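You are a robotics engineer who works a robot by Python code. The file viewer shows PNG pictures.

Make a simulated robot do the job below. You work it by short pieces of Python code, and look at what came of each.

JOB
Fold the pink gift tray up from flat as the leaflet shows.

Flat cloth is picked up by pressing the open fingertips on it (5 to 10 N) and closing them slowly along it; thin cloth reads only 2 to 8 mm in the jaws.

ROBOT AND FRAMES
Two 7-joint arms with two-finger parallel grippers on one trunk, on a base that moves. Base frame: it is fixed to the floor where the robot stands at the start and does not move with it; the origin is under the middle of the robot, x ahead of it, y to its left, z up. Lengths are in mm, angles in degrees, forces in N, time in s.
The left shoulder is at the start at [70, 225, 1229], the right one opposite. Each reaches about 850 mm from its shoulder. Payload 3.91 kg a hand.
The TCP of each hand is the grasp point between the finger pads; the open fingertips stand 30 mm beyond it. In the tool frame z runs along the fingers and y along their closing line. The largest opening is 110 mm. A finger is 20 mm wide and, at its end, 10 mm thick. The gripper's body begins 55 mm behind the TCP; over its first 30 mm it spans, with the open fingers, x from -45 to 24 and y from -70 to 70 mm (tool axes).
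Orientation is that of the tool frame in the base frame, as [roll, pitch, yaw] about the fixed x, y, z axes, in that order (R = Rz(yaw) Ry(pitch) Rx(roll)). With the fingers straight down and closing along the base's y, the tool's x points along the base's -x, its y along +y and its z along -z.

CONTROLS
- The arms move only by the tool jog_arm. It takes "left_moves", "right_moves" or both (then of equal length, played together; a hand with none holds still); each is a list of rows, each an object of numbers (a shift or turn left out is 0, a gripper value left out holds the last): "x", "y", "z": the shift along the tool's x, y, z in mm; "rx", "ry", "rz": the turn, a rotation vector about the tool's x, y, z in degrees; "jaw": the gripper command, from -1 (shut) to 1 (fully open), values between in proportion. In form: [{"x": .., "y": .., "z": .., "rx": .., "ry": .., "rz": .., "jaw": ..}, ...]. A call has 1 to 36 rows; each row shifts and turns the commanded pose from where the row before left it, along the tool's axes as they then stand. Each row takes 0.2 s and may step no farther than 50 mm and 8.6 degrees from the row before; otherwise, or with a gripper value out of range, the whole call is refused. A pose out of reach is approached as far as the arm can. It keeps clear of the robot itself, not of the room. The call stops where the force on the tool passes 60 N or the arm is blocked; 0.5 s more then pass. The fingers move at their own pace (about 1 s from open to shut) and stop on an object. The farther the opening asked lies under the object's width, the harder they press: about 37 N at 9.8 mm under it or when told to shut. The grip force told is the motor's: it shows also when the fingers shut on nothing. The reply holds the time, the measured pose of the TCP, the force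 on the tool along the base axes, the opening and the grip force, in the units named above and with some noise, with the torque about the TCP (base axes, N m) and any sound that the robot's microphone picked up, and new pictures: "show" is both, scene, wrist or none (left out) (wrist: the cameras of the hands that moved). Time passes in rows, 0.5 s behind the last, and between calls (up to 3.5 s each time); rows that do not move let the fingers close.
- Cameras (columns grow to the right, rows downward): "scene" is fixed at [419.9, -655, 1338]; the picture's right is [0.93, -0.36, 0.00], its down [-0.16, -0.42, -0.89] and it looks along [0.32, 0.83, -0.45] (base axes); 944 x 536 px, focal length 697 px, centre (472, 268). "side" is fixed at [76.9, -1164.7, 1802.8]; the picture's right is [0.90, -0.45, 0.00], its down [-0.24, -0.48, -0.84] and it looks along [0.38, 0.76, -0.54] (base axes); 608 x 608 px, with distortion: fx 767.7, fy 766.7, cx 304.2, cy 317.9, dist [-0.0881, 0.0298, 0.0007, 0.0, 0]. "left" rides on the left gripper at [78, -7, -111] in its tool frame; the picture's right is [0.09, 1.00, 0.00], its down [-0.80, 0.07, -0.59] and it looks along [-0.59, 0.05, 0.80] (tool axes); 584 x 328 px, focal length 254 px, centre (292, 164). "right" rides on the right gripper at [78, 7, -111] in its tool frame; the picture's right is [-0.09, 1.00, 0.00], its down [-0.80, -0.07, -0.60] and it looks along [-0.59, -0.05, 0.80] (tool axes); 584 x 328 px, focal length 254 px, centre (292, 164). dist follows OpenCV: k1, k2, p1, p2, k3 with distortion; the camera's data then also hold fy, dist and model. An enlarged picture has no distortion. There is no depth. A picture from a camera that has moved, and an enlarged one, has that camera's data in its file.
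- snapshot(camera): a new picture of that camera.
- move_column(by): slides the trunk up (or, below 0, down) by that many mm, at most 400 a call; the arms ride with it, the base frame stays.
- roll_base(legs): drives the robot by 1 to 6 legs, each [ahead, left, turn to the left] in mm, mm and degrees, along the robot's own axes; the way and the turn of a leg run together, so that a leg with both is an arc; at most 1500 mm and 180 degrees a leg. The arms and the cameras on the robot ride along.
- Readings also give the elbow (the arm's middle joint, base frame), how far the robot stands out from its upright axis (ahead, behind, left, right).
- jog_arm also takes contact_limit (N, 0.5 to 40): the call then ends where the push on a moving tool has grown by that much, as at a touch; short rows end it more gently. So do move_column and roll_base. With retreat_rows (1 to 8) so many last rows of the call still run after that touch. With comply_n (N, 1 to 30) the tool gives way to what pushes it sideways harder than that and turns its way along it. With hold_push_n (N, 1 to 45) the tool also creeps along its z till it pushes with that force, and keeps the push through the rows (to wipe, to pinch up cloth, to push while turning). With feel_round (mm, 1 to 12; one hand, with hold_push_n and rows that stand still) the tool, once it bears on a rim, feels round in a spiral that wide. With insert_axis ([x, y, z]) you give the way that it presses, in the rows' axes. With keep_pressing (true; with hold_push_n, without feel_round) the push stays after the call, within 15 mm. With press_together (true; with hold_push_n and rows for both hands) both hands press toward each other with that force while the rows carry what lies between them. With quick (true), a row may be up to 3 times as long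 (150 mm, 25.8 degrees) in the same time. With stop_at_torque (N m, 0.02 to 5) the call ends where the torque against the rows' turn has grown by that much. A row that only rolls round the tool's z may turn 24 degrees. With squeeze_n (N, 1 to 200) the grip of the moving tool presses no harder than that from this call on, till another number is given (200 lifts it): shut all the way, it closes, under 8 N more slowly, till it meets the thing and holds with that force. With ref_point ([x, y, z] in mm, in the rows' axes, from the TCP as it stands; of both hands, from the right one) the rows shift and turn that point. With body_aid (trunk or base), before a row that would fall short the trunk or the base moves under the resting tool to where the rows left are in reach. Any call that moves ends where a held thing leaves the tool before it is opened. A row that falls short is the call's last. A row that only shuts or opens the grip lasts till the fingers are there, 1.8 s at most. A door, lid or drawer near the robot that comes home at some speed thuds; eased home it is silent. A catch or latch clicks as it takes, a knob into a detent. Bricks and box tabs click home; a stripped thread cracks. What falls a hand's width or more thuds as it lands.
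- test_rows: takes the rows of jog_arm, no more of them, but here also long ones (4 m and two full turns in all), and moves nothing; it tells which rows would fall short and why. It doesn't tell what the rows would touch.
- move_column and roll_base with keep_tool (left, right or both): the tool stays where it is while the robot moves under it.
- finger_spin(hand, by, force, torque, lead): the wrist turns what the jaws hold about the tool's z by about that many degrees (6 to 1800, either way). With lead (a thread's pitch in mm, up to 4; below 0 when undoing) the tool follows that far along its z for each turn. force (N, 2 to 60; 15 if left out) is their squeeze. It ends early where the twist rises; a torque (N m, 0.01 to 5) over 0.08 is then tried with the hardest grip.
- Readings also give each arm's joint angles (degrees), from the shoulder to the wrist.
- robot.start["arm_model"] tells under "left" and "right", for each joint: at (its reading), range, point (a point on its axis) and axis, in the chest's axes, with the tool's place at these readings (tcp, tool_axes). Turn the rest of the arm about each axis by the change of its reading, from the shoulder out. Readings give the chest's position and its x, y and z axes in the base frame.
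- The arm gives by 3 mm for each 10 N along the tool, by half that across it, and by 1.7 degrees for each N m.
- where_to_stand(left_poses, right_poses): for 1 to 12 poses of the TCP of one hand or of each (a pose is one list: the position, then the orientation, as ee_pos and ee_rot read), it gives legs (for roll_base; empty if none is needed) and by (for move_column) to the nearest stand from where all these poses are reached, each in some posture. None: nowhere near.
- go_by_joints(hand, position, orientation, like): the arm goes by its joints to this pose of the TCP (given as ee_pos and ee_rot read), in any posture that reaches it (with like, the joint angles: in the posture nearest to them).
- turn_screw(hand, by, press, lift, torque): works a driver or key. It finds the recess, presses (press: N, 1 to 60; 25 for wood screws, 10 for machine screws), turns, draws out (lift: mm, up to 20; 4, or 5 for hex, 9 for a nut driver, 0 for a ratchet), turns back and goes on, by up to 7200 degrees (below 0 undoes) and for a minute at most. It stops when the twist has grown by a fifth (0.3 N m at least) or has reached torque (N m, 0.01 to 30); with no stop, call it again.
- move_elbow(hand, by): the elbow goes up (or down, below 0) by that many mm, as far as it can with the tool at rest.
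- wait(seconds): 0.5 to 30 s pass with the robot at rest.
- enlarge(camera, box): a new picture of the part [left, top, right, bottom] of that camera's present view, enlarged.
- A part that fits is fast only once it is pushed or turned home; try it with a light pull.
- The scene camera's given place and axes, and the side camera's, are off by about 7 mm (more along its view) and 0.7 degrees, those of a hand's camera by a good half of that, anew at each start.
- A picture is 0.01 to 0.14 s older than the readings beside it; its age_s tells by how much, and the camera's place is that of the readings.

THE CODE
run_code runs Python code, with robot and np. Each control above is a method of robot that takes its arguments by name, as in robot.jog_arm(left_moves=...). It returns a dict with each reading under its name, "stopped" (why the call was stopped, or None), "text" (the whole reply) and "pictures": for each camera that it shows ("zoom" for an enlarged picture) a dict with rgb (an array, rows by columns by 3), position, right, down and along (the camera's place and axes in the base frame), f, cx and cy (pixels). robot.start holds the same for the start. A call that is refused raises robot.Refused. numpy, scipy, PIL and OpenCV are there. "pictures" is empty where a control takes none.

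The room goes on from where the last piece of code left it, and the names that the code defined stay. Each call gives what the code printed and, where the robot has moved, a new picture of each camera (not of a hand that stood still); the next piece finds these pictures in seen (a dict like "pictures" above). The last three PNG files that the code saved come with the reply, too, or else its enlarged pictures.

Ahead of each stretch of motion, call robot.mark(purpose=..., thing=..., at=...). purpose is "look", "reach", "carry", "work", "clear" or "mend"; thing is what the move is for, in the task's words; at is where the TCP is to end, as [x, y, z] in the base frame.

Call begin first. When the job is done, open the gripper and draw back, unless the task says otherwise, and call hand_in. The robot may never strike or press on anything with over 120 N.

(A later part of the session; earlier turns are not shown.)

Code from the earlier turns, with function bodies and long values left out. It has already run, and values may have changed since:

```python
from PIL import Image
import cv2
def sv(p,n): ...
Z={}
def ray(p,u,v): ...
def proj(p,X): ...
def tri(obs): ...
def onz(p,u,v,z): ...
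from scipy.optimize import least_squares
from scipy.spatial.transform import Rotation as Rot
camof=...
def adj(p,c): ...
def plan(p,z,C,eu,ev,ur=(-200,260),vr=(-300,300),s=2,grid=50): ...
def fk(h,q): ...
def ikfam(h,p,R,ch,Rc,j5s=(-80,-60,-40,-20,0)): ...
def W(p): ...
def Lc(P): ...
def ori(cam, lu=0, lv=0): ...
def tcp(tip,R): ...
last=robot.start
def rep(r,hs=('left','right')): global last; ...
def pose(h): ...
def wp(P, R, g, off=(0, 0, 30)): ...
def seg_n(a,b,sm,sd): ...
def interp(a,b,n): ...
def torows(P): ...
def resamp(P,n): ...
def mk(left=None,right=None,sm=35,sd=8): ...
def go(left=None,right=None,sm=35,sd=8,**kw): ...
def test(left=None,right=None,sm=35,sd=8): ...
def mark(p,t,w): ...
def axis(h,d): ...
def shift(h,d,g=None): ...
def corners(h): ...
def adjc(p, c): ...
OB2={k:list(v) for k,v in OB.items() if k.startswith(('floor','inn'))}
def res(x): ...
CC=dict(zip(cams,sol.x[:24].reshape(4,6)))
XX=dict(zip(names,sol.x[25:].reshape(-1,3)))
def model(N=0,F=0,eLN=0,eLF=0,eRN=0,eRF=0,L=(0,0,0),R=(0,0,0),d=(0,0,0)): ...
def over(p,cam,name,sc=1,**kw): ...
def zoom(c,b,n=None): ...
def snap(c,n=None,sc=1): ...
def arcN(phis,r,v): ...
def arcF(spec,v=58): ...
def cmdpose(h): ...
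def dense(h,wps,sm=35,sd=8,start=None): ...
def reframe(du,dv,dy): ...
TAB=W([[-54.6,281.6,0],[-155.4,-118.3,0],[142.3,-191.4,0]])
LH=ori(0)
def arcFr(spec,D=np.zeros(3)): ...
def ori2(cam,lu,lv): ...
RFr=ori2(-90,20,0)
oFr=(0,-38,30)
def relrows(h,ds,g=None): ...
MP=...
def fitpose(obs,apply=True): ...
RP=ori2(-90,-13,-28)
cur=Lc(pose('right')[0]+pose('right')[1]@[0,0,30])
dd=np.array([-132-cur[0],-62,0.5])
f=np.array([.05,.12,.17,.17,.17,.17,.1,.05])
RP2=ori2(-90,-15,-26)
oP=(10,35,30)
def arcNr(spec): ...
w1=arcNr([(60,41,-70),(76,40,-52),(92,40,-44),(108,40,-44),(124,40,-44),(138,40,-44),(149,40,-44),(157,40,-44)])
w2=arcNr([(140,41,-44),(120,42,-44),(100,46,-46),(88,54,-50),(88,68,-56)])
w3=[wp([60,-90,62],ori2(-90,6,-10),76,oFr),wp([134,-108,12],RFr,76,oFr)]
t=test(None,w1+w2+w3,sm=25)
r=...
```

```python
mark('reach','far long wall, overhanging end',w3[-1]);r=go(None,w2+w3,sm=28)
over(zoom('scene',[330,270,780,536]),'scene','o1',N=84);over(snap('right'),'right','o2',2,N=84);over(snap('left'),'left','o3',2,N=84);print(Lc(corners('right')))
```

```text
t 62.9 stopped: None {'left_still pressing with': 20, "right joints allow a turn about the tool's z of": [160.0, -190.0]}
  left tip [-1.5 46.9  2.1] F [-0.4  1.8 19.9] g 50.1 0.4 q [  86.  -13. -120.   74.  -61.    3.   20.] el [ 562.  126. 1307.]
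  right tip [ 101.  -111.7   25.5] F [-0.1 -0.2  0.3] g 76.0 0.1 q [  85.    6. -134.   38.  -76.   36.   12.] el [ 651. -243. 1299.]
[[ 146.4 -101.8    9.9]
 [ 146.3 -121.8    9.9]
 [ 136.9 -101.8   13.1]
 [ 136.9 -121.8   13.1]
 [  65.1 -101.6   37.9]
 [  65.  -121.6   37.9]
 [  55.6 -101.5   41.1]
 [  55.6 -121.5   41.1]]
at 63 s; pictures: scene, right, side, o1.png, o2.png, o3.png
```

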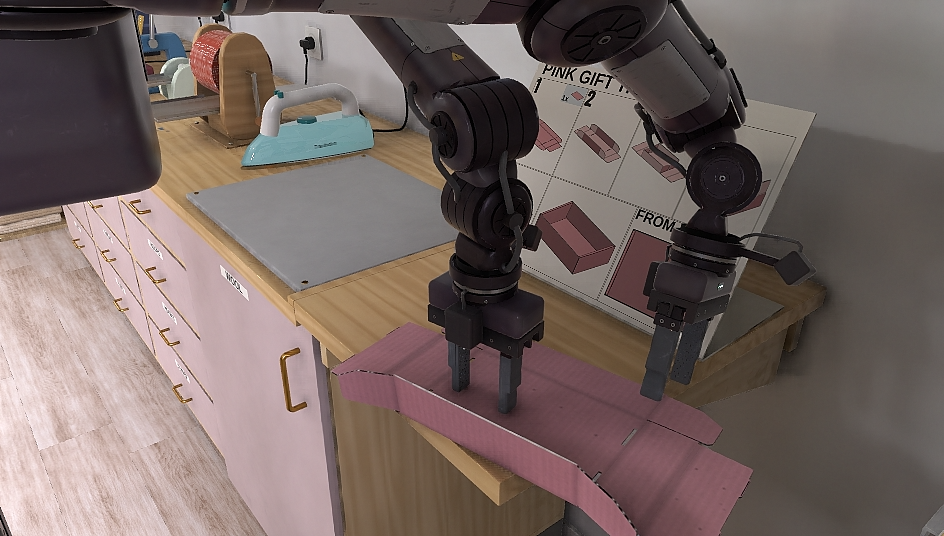

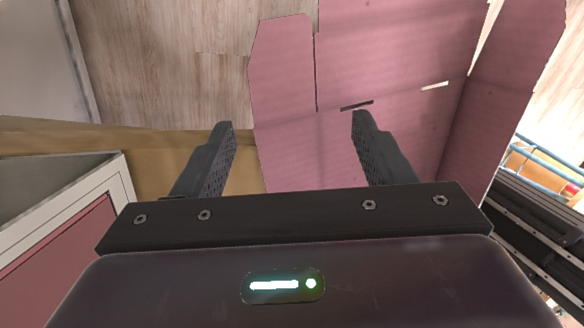

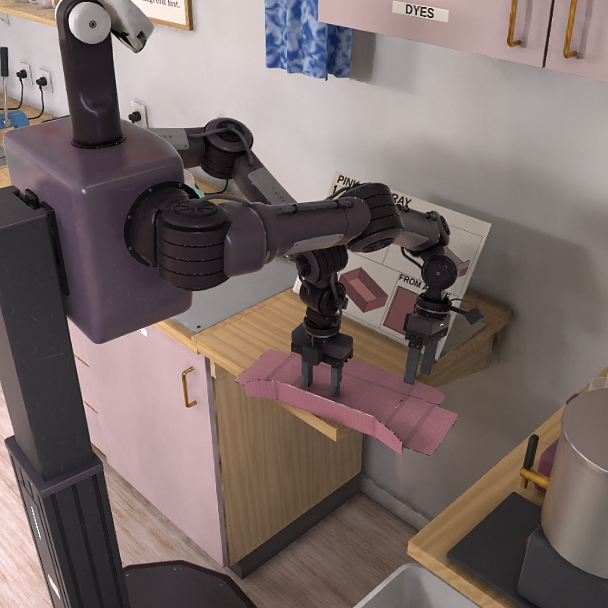

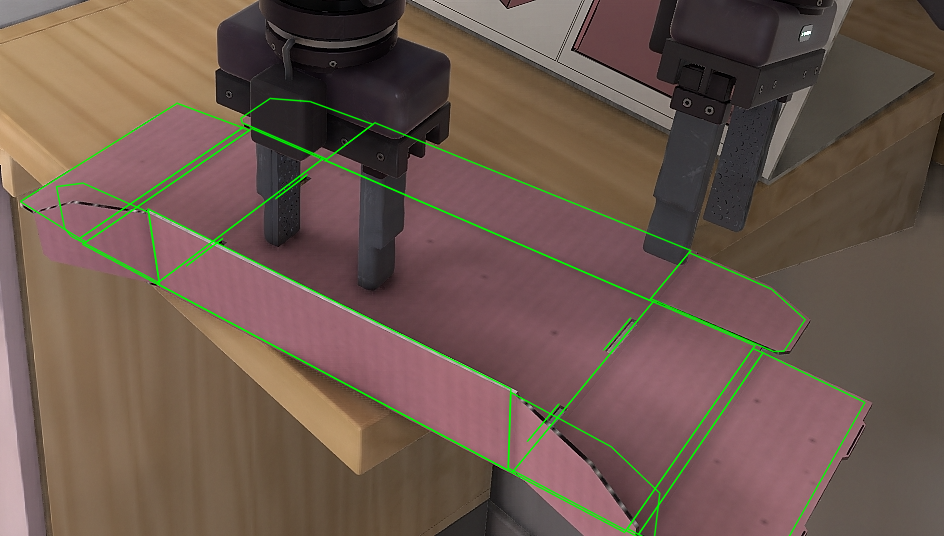

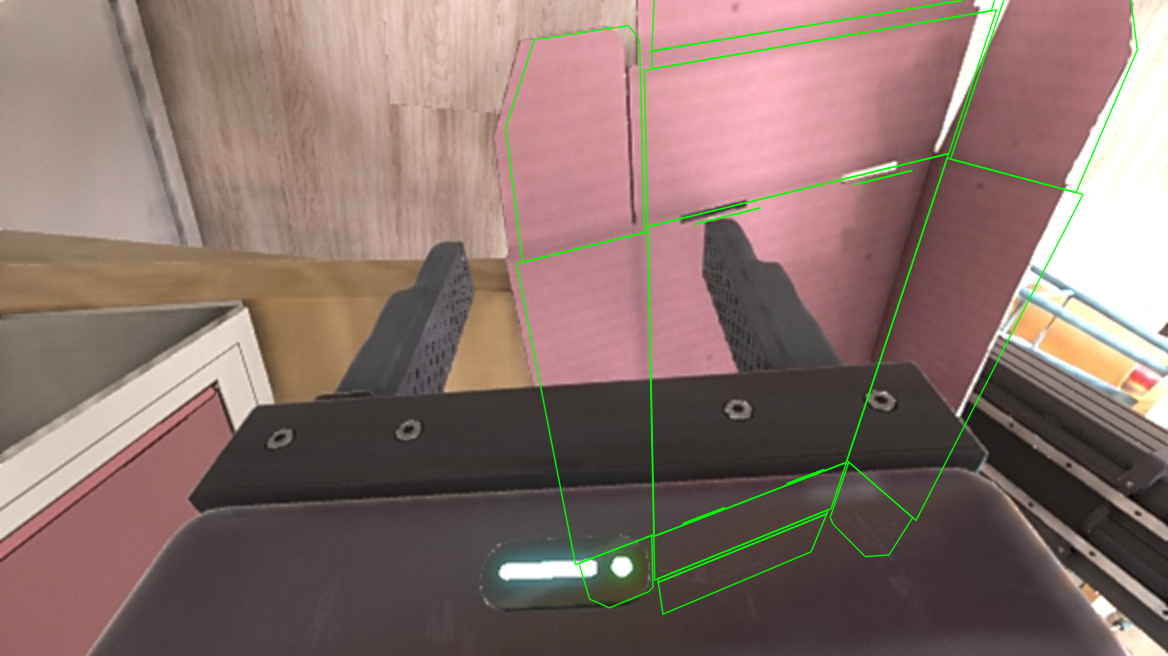

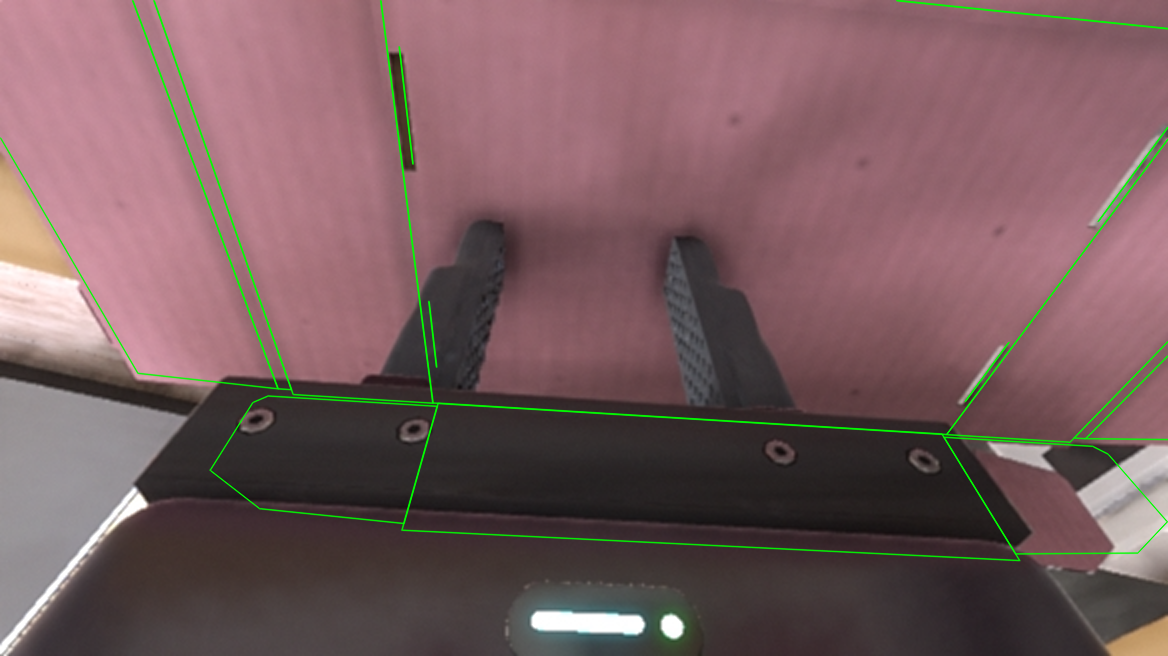

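```python
p=zoom('right',[420,20,560,130],'g1');p=zoom('scene',[330,350,450,430],'g2')
p=zoom('right',[190,70,490,190],'g3');Image.open('g3.png').resize((1168,656),Image.LANCZOS).save('g3.png')
print(proj(adjc(p,CC['right']),corners('right'))*2);print(proj(p,corners('right'))*2)
```

```text
[[143.  392.8]
 [112.8 287.2]
 [200.6 388.4]
 [174.6 282. ]
 [649.9 353.7]
 [658.  241.9]
 [710.6 349. ]
 [723.4 236.5]]
[[119.9 398. ]
 [ 87.2 290.6]
 [178.4 393.5]
 [150.1 285.5]
 [635.7 358.5]
 [642.7 244.8]
 [697.6 353.8]
 [709.5 239.2]]
at 63 s; pictures: g1.png, g2.png, g3.png
```

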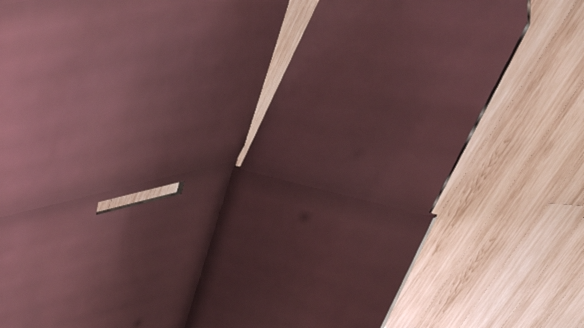

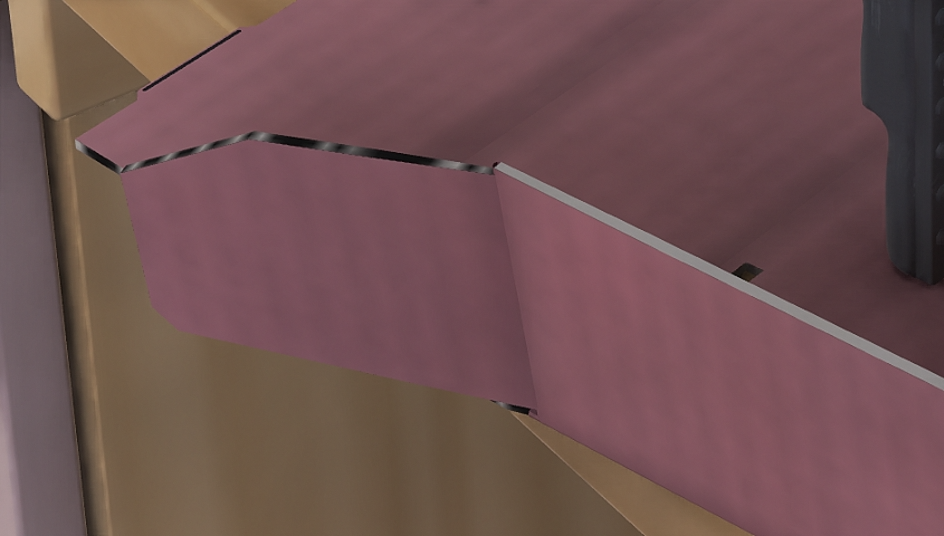

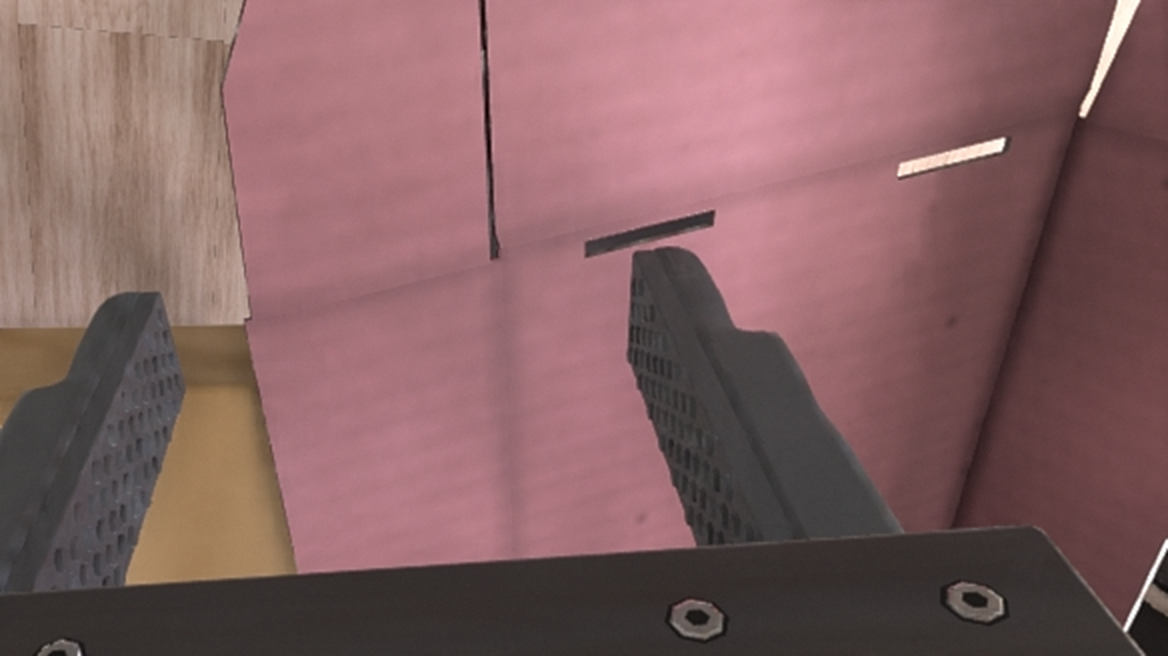

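```python
cr=corners('right')
obs=[(cr[2],'g3',93,194.5),(cr[3],'g3',80,146.5),(cr[4],'g3',313.5,179.5),(cr[5],'g3',317,125.5)]
obs+=[(XX[k],n,u,v) for k in OB2 for n,u,v in OB2[k] if n=='r1']
ob2=[('floorRF','g3',247.5,129.5),('floorRN','g3',541.5,58.5),('slotRF','g3',325,116.5),('slotRN','g3',477,79),([122.6,-103,1.6],'g3',122.5,160)]
def f(x):
    c=x[:6];d=x[6:];Rz=Rot.from_euler('z',d[2],degrees=True).as_matrix()
    return np.concatenate([c[:3]/2.7,c[3:]/.3,d/[1.5,1.5,.5]]+[(proj(adjc(Z[n],c),P)-[u,v]) for P,n,u,v in obs]+[proj(adjc(Z[n],c),W(Rz@np.array(MP[k] if isinstance(k,str) else k)+[d[0],d[1],0]))-[u,v] for k,n,u,v in ob2])
s=least_squares(f,np.zeros(9));print(s.x,s.fun);CC['right']=s.x[:6];reframe(*s.x[6:]);print(Lc(TAB),Lc(corners('right'))[2:4])
def arcFr(spec):return [wp([71.5+rr*np.cos(np.radians(a)),v,1+rr*np.sin(np.radians(a))],ori2(-90,20,-lv),76,(10,-38,30)) for a,rr,v,lv in spec]
w0=[wp([121,-117,-20],RFr,76,(10,-38,30))]
w1=arcFr([(0,46,-117,0),(14,43,-112,0),(28,41,-100,2),(44,40,-88,6),(60,40,-76,10),(76,40,-64,14),(92,40,-54,18),(108,40,-50,20),(124,40,-50,20),(137,40,-50,20),(146,40,-50,20),(151,40,-50,20)])
t=test(None,w0+w1,sm=18)
```

```text
[ 1.5  0.4 -7.8 -0.1 -0.5  0.   2.4 -2.8 -0.4] [ 0.6  0.2 -2.9 -0.5 -1.8  0.1  1.6 -1.9 -0.8  1.6  1.5  1.1 -1.9 -0.7 -0.5 -1.6 -0.7 -4.1  2.2 -0.   0.1 -1.4 -0.5  1.   1.  -1.  -0.6  1.  -1.5  0.4  0.5
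 -0.6 -0.5 -0.  -0.3 -0.1 -1.2  0.6 -0.4 -0.9 -1.   3.  -0.1  0.3  0.8  1.9  1.6 -2.   1.2]
[[   7.5  364.9    0. ]
 [ -91.8  -35.4    0. ]
 [ 206.1 -107.4    0. ]] [[ 135.2  -98.1   13.1]
 [ 135.2 -118.1   13.1]]
15 every row is in reach
at 63 s; pictures: scene, side
```

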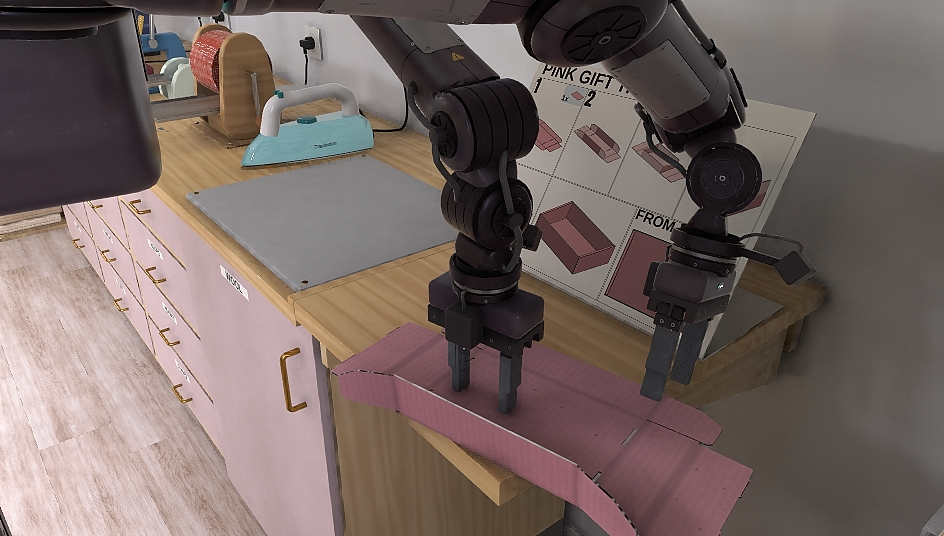

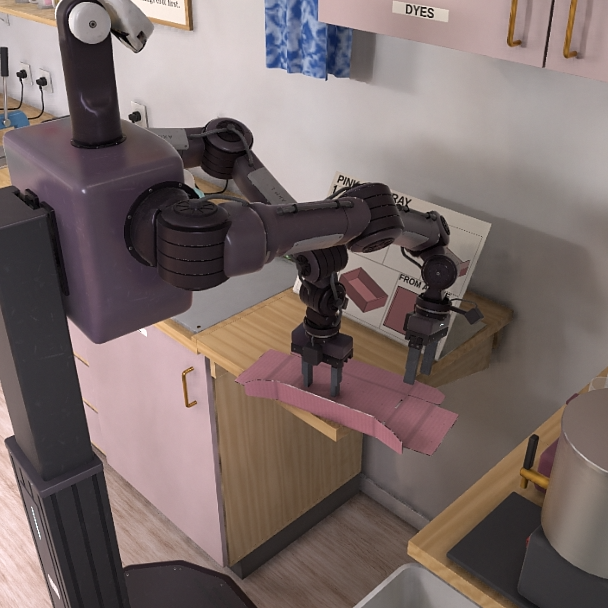

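```python
mark('work','fold the far long wall up',w1[-1])
r=go(None,w0+w1[:2],sm=14,contact_limit=6)
if not r['stopped']:
    over(snap('right'),'right','o2',2,N=84,F=22)
    r=go(None,w1[2:],sm=16)
    r=robot.wait(seconds=0.8);rep(r);over(zoom('scene',[330,270,780,536]),'scene','o1',N=84,F=148)
```

```text
t 66.2 stopped: stopped in row 6 (right hand): the force on the tool changed by as much as was asked; the commanded pose now lies on the row's line, as far along as the tool got {'left_still pressing with': 20, "right joints allow a turn about the tool's z of": [160.0, -200.0], 'stopped in row 6 (right hand)': "the force on the tool changed by as much as was asked; the commanded pose now lies on the row's line, as far along as the tool got"}
  left tip [-4.4 49.6  2.1] F [-1.5  0.6 18.5] g 50.1 0.0 q [  86.  -13. -120.   74.  -61.    3.   20.] el [ 565.  126. 1310.]
  right tip [  81.4 -104.3   17.7] F [ 2.6  0.2 -2. ] g 76.1 1.5 q [  85.   10. -130.   46.  -76.   30.   15.] el [ 652. -262. 1305.]
at 66 s; pictures: scene, right, side
```

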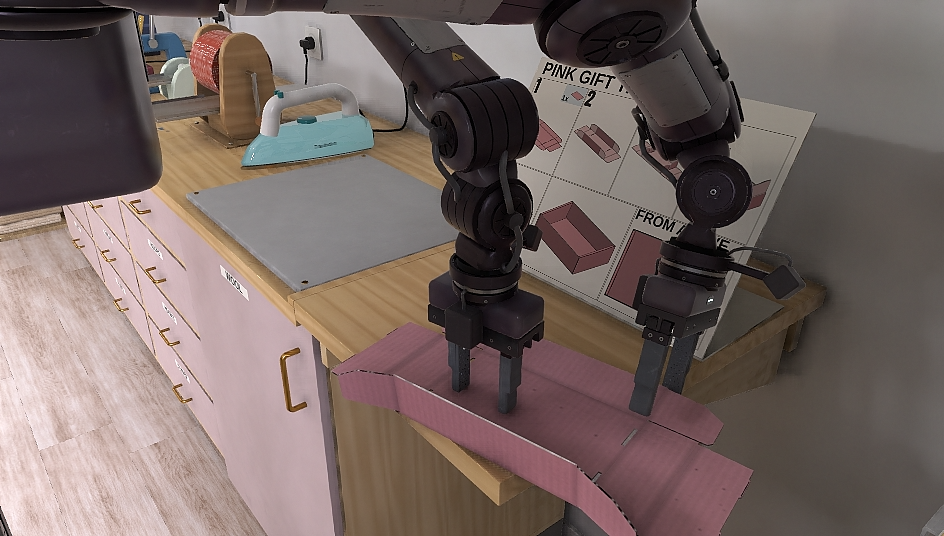

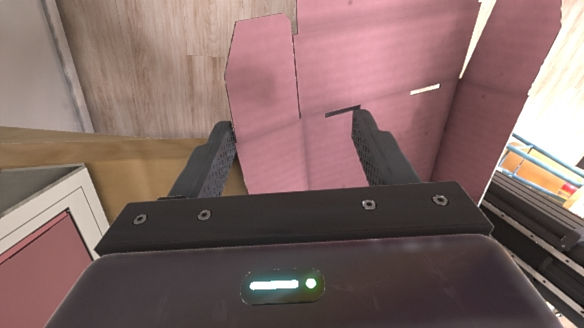

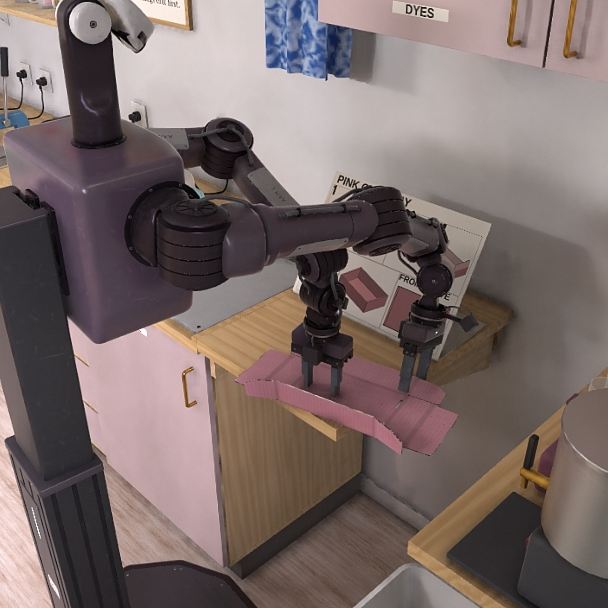

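```python
c0=Lc(corners('right'))[3];print(c0)
wa=[wp([c0[0]+51*(np.cos(np.radians(a))-np.cos(np.radians(14)))-0.4,v,c0[2]+51*(np.sin(np.radians(a))-np.sin(np.radians(14)))],ori2(-90,20,-lv),76,(10,-38,30)) for a,v,lv in[(25,-111,0),(38,-102,1),(52,-90,5),(65,-76,10)]]
r=go(None,wa+w1[5:],sm=18)
r=robot.wait(seconds=0.8);rep(r);over(zoom('scene',[330,270,780,536]),'scene','o1',N=84,F=148)
```

```text
[ 117.2 -114.3    5. ]
t 68.7 stopped: None {'left_still pressing with': 20, "right joints allow a turn about the tool's z of": [150.0, -210.0]}
  left tip [-4.6 49.7  2. ] F [-0.4  1.1 22.6] g 50.1 0.7 q [  85.  -13. -120.   74.  -61.    3.   19.] el [ 560.  127. 1307.]
  right tip [  3.  -39.6  40.5] F [1.7 0.1 8.9] g 75.5 0.0 q [  88.   34. -119.   77.  -70.   31.   26.] el [ 640. -383. 1323.]
t 69.6 stopped: None {'left_mean force': [-0.92, 1.03, 20.33], 'left_still pressing with': 20, 'right_mean force': [0.46, 0.78, 8.53]}
  left tip [-4.6 49.7  2. ] F [-0.8  0.7 18.7] g 50.1 0.4 q [  85.  -13. -120.   74.  -61.    3.   19.] el [ 560.  127. 1307.]
  right tip [  0.6 -40.3  39.6] F [-0.2  1.3  7.6] g 75.4 0.0 q [  88.   34. -119.   77.  -70.   31.   26.] el [ 641. -382. 1320.]
at 70 s; pictures: scene, right, side, o1.png
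```

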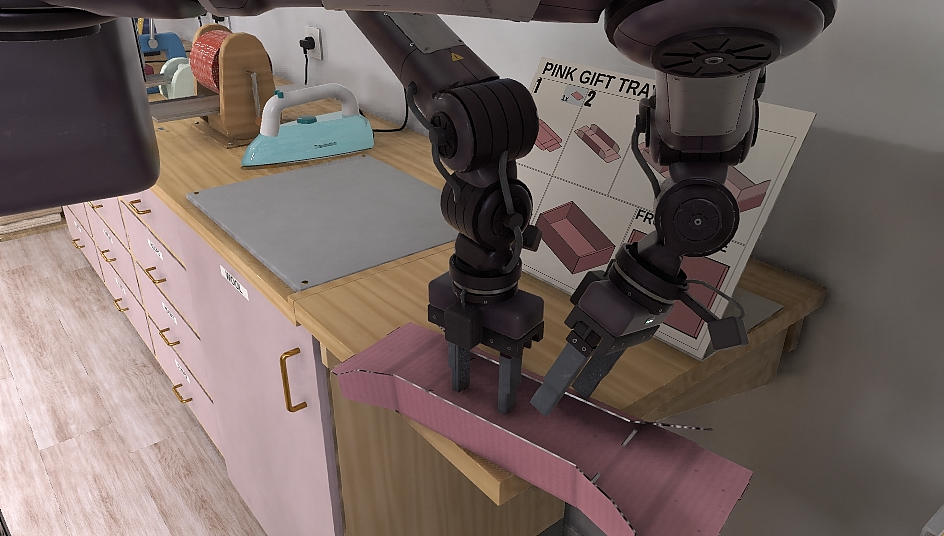

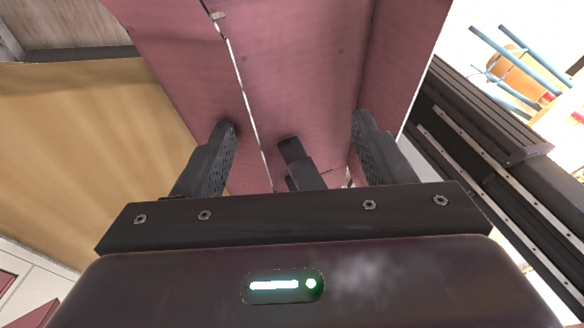

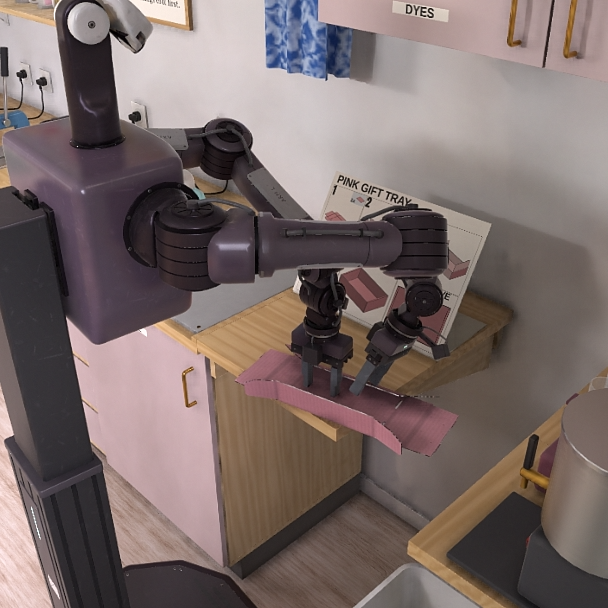

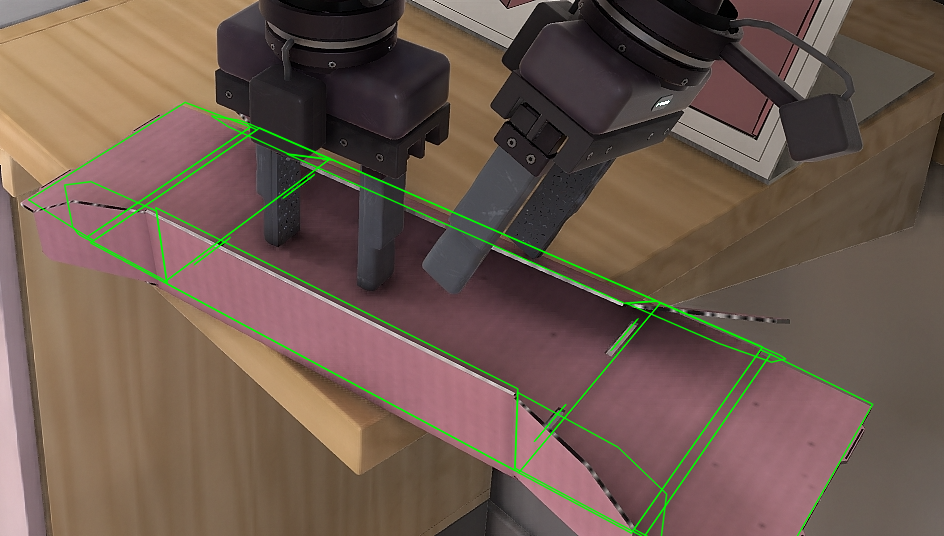

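```python
reframe(-2.0,2.0,0.1)
RE=ori(-90,0,-7)
w=arcFr([(132,41,-52,20),(112,43,-58,19),(95,50,-68,17),(88,64,-82,15)])+[wp([85,-110,66],ori2(-90,8,-10),0),wp([110,-128,56],RE,0)]
t=test(None,w+[wp([110,-128,9],RE,0)],sm=22)
mark('reach','far right ear',wp([110,-128,9],RE,0));r=go(None,w,sm=22)
def dots(name,p,cam,sc=1):
    im=np.array(Image.open(name+'.png')).copy()
    for h in('left','right'):
        for uv in proj(adjc(p,CC[cam]),corners(h))*sc:
            if np.abs(uv).max()<5000:cv2.circle(im,(int(round(uv[0])),int(round(uv[1]))),1,(255,255,0),-1)
    Image.fromarray(im).save(name+'.png')
def look(box=[330,270,780,536],hs=('right','left'),**kw):
    p=zoom('scene',box);Z['os']=p;camof['os']='scene';over(p,'scene','os',**kw);dots('os',p,'scene')
    for h in hs:
        p=snap(h);Z['o'+h[0]]=p;camof['o'+h[0]]=h;over(p,h,'o'+h[0],2,**kw)
look(N=84,F=83,eLN=-20,eRN=-20,eLF=-15,eRF=-15)
```

```text
12 every row is in reach
t 71.9 stopped: None {'left_still pressing with': 20, "right joints allow a turn about the tool's z of": [170.0, -200.0]}
  left tip [-2.5 47.6  2.1] F [-1.6  1.  19.4] g 50.1 0.3 q [  85.  -13. -120.   74.  -61.    3.   19.] el [ 562.  130. 1309.]
  right tip [ 110.4 -129.9   54.5] F [-0.2  0.1  0.3] g 0.2 28.7 q [  94.   33. -122.   70.  -60.   19.   21.] el [ 641. -378. 1348.]
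at 72 s; pictures: scene, right, side, os.png, or.png, ol.png
```

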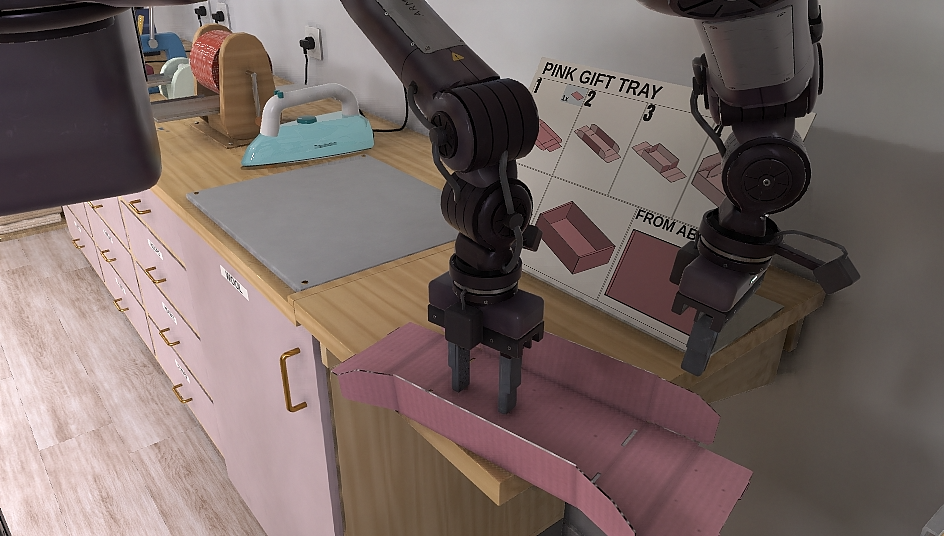

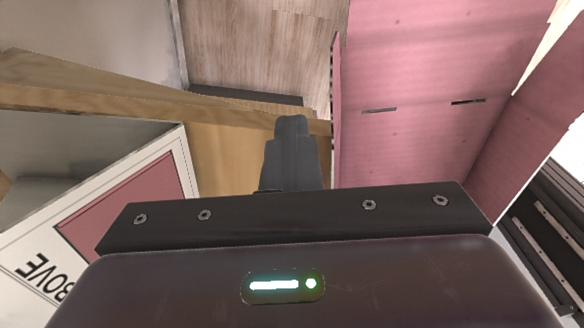

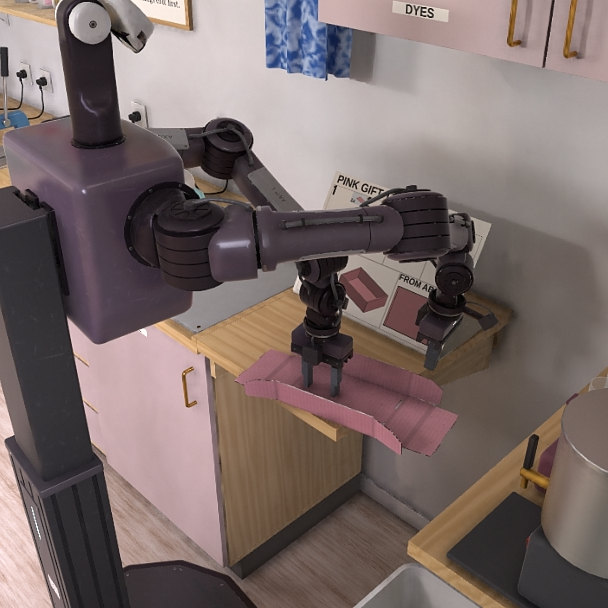

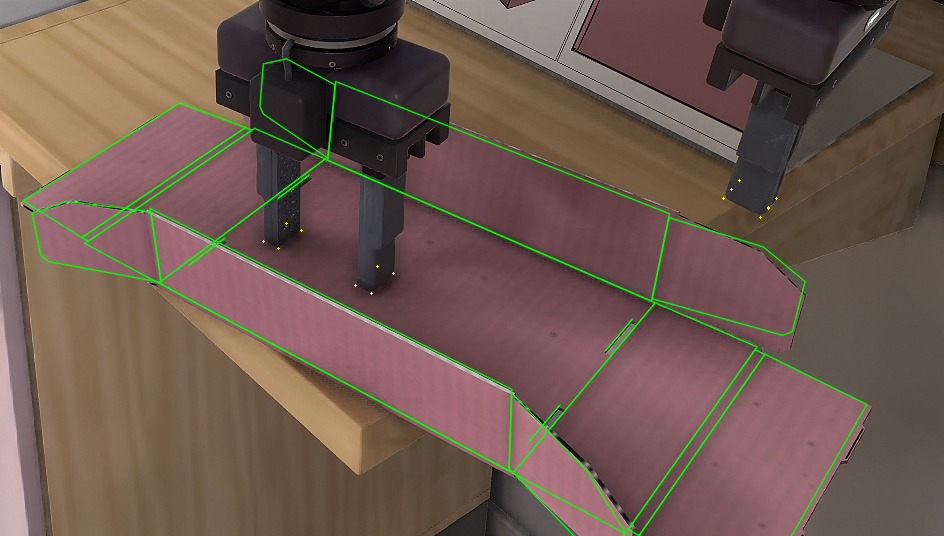

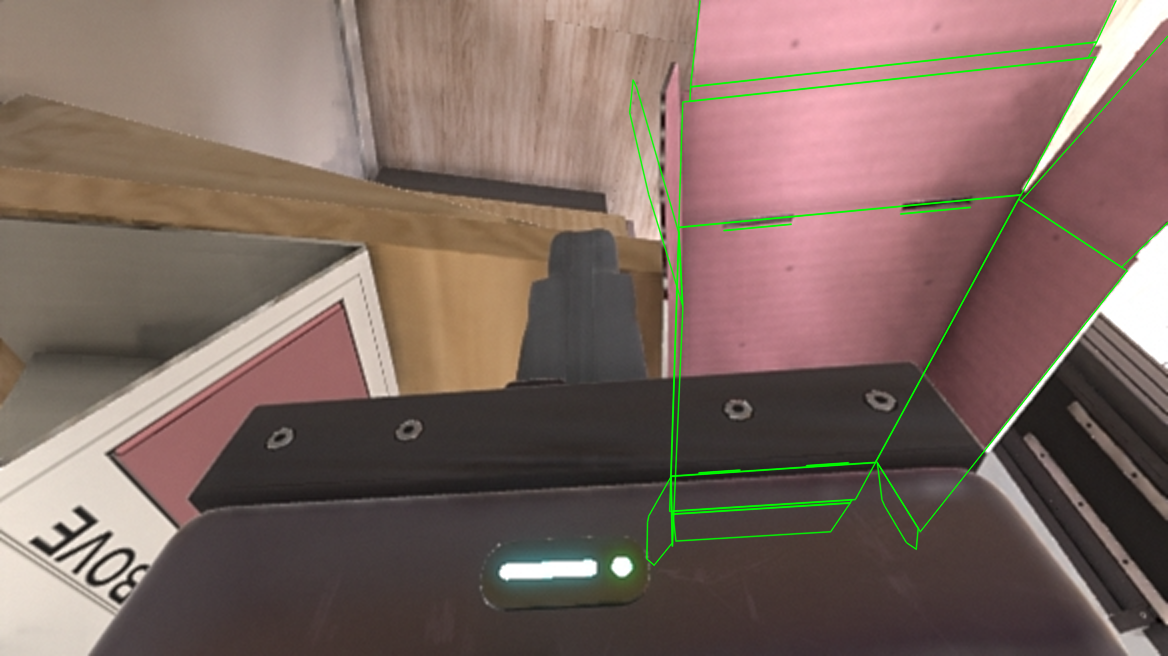

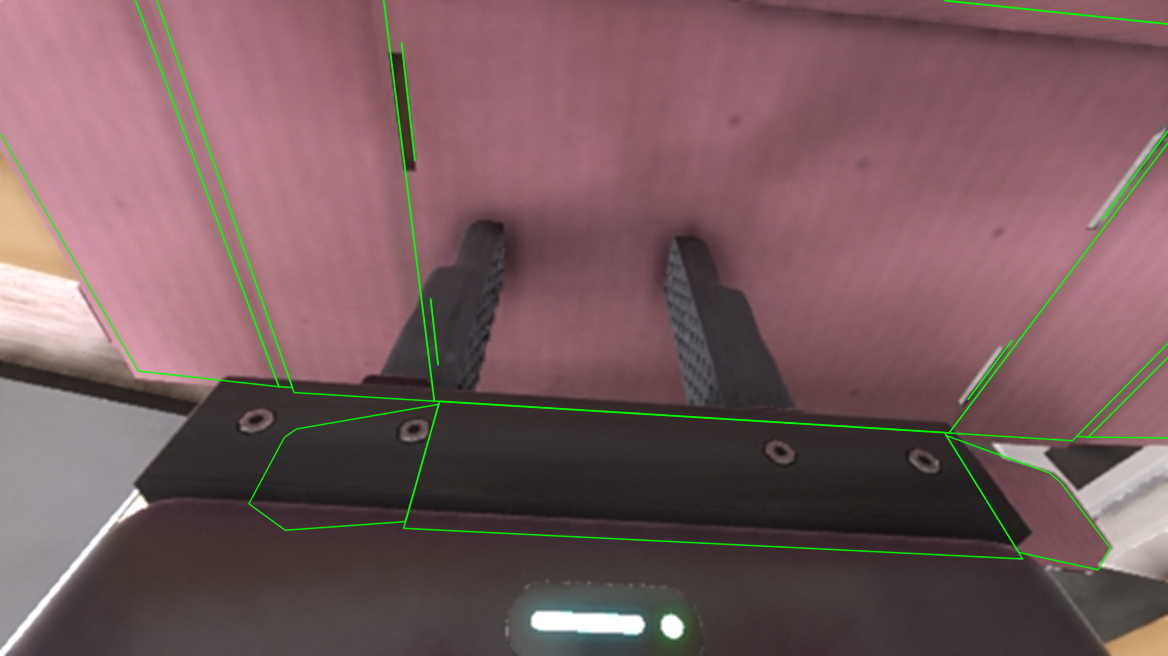

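```python
def earp(su,sv_,e,r=38,w=9,hu=12,hv=10.5):
    e=np.radians(e);d=np.array([-su*np.sin(e),sv_*np.cos(e)]);m=np.array([su*np.cos(e),sv_*np.sin(e)])
    c=np.array([su*73,sv_*102.3])+r*d+m*(hu*abs(m[0])+hv*abs(m[1])+.8)
    return [c[0],c[1],w]
w1=[wp([100,-136,20],RE,0)]+[wp(earp(1,-1,e),RE,0) for e in (0,20,40,60,80,100,118)]
w2=[wp(earp(1,-1,e,36),RE,0) for e in (132,144,154)]
t=test(None,w1+w2)
mark('work','fold the far right ear in',w2[-1]);r=go(None,w1,sm=22)
r=go(None,w2,sm=22,contact_limit=4)
look(N=84,F=80,eLN=-20,eRN=-20,eRF=150)
```

```text
12 every row is in reach
t 74.8 stopped: None {'left_still pressing with': 20, "right joints allow a turn about the tool's z of": [160.0, -210.0]}
  left tip [-2.4 47.5  2.1] F [-1.6  1.6 19.1] g 50.1 0.2 q [  85.  -13. -120.   74.  -61.    3.   19.] el [ 562.  130. 1309.]
  right tip [ 32.  -97.7   7.9] F [-1.   0.1 -0.8] g 0.2 28.7 q [  90.   44. -123.   90.  -53.    6.   27.] el [ 619. -436. 1333.]
t 76.2 stopped: None {'left_still pressing with': 20, "right joints allow a turn about the tool's z of": [150.0, -210.0]}
  left tip [-2.4 47.5  2.1] F [-1.3  2.1 20. ] g 50.1 0.3 q [  85.  -13. -120.   74.  -61.    3.   19.] el [ 562.  130. 1309.]
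  right tip [ 43.2 -78.6   7.9] F [-0.3 -0.8 -0.9] g 0.2 28.4 q [  89.   40. -122.   89.  -54.    6.   29.] el [ 626. -416. 1331.]
at 76 s; pictures: scene, right, side, os.png, or.png, ol.png
```

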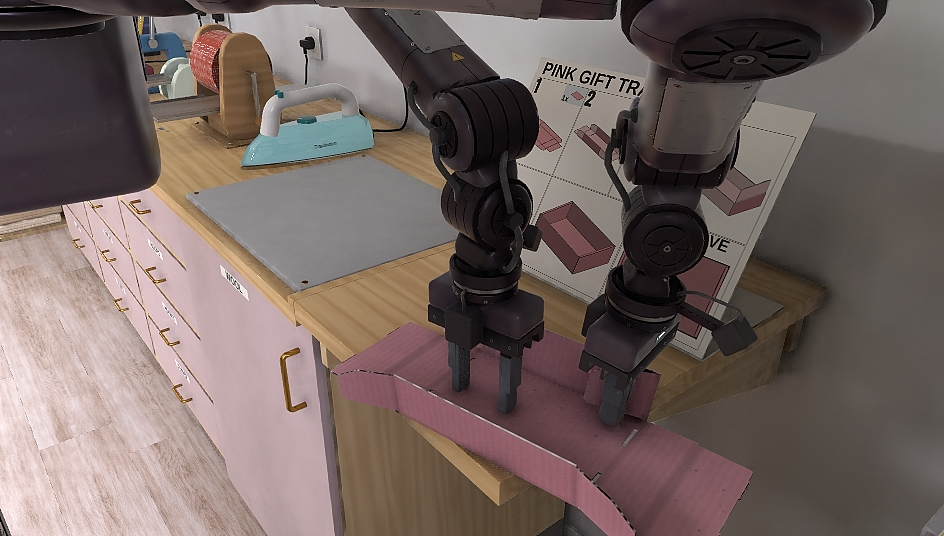

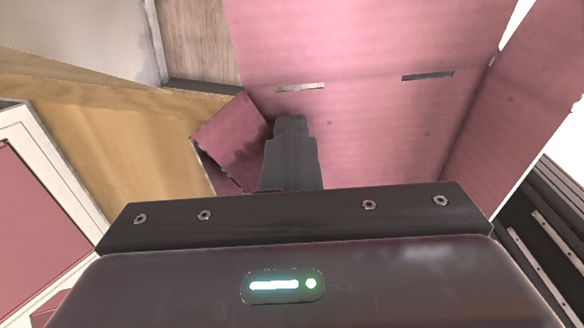

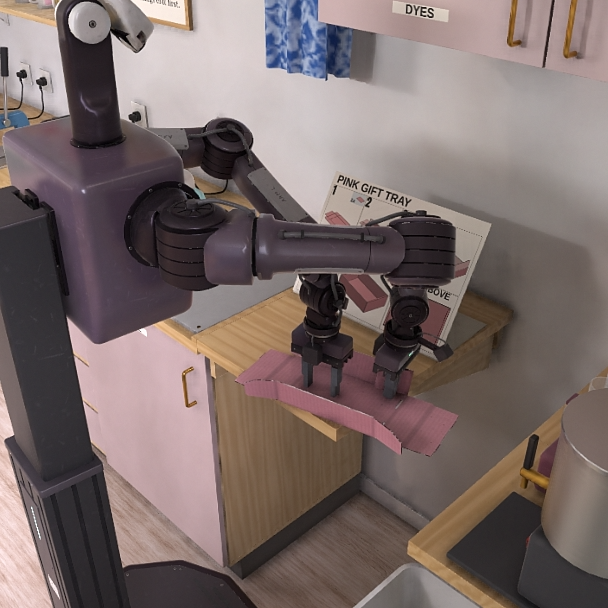

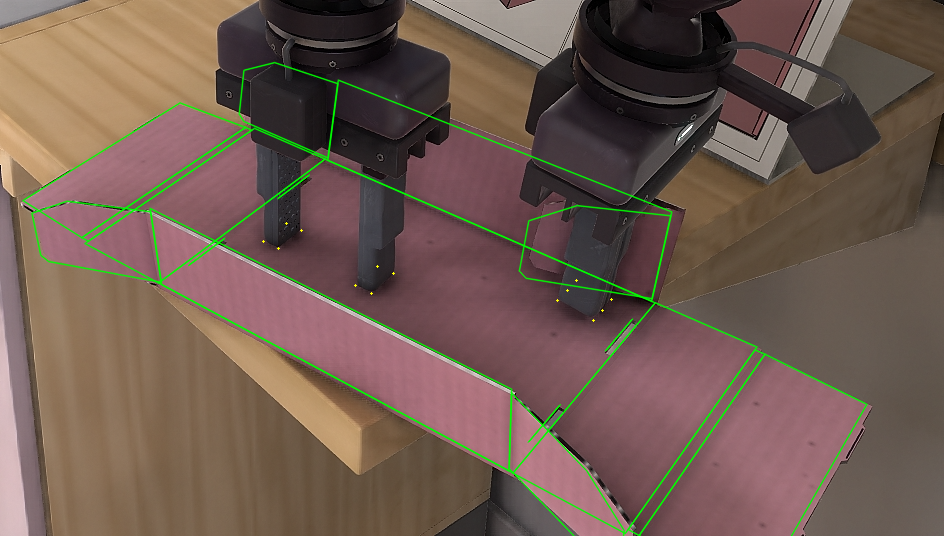

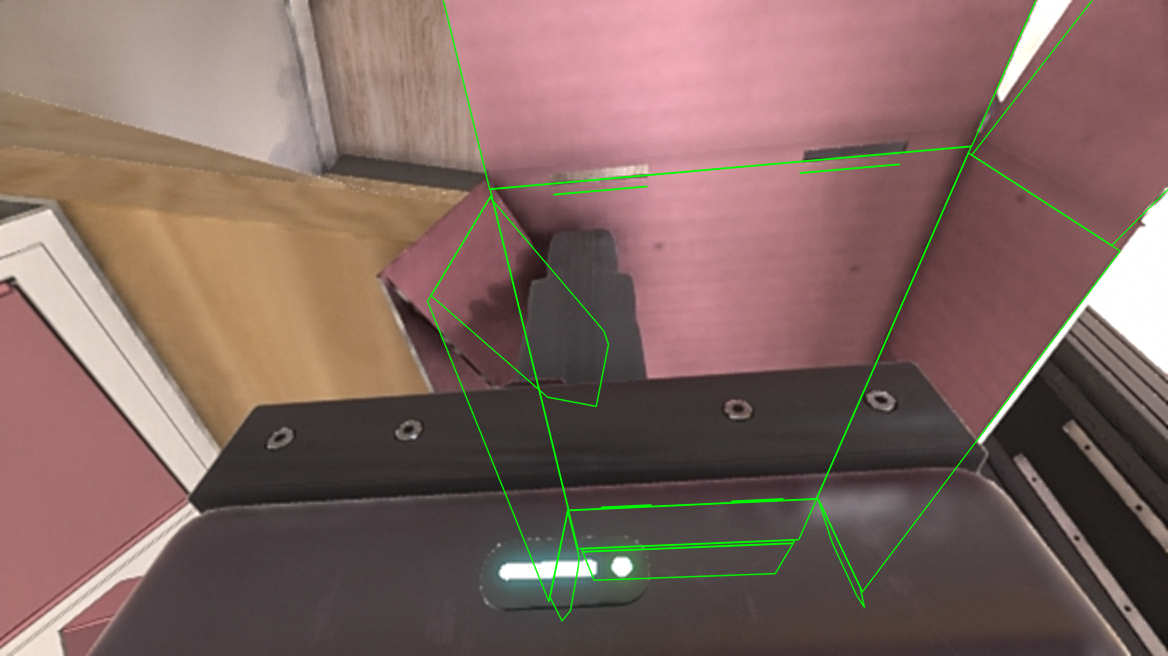

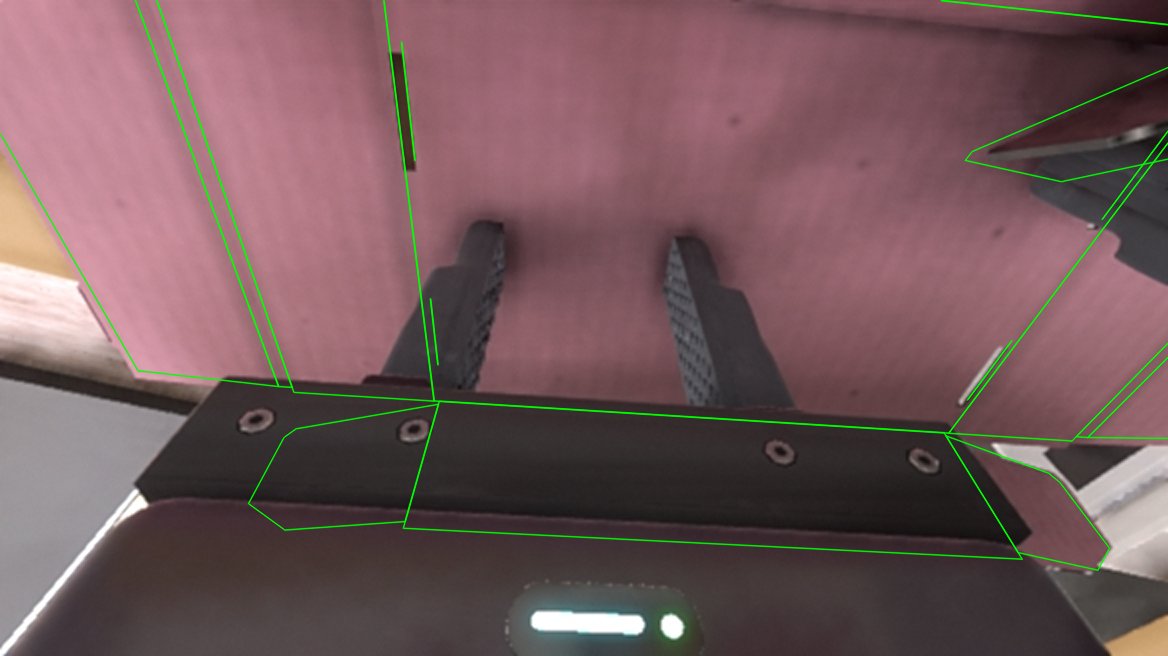

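```python
w=[wp(earp(1,-1,125,38),RE,0),wp([22,-118,18],RE,0),wp([-10,-135,48],RE,0),wp([-55,-138,64],RE,0),wp([-95,-135,64],RE,0),wp([-114,-130,54],RE,0)]
t=test(None,w+[wp([-112,-130,9],RE,0)])
mark('reach','near right ear',wp([-110,-130,9],RE,0));r=go(None,w,sm=30)
look(box=[400,300,820,536],N=84,F=80,eLN=-20,eRN=-20,eRF=85)
```

```text
11 every row is in reach
t 78.5 stopped: None {'left_still pressing with': 20, "right joints allow a turn about the tool's z of": [150.0, -190.0]}
  left tip [-2.4 47.5  2.1] F [-1.6  0.7 20.2] g 50.1 0.4 q [  85.  -13. -120.   74.  -61.    3.   19.] el [ 562.  131. 1306.]
  right tip [-115.  -131.    55.5] F [-0.3  0.4  0. ] g 0.2 28.7 q [  96.   76. -122.  117.  -63.   -4.   18.] el [ 503. -549. 1342.]
at 79 s; pictures: scene, right, side, os.png, or.png, ol.png
```

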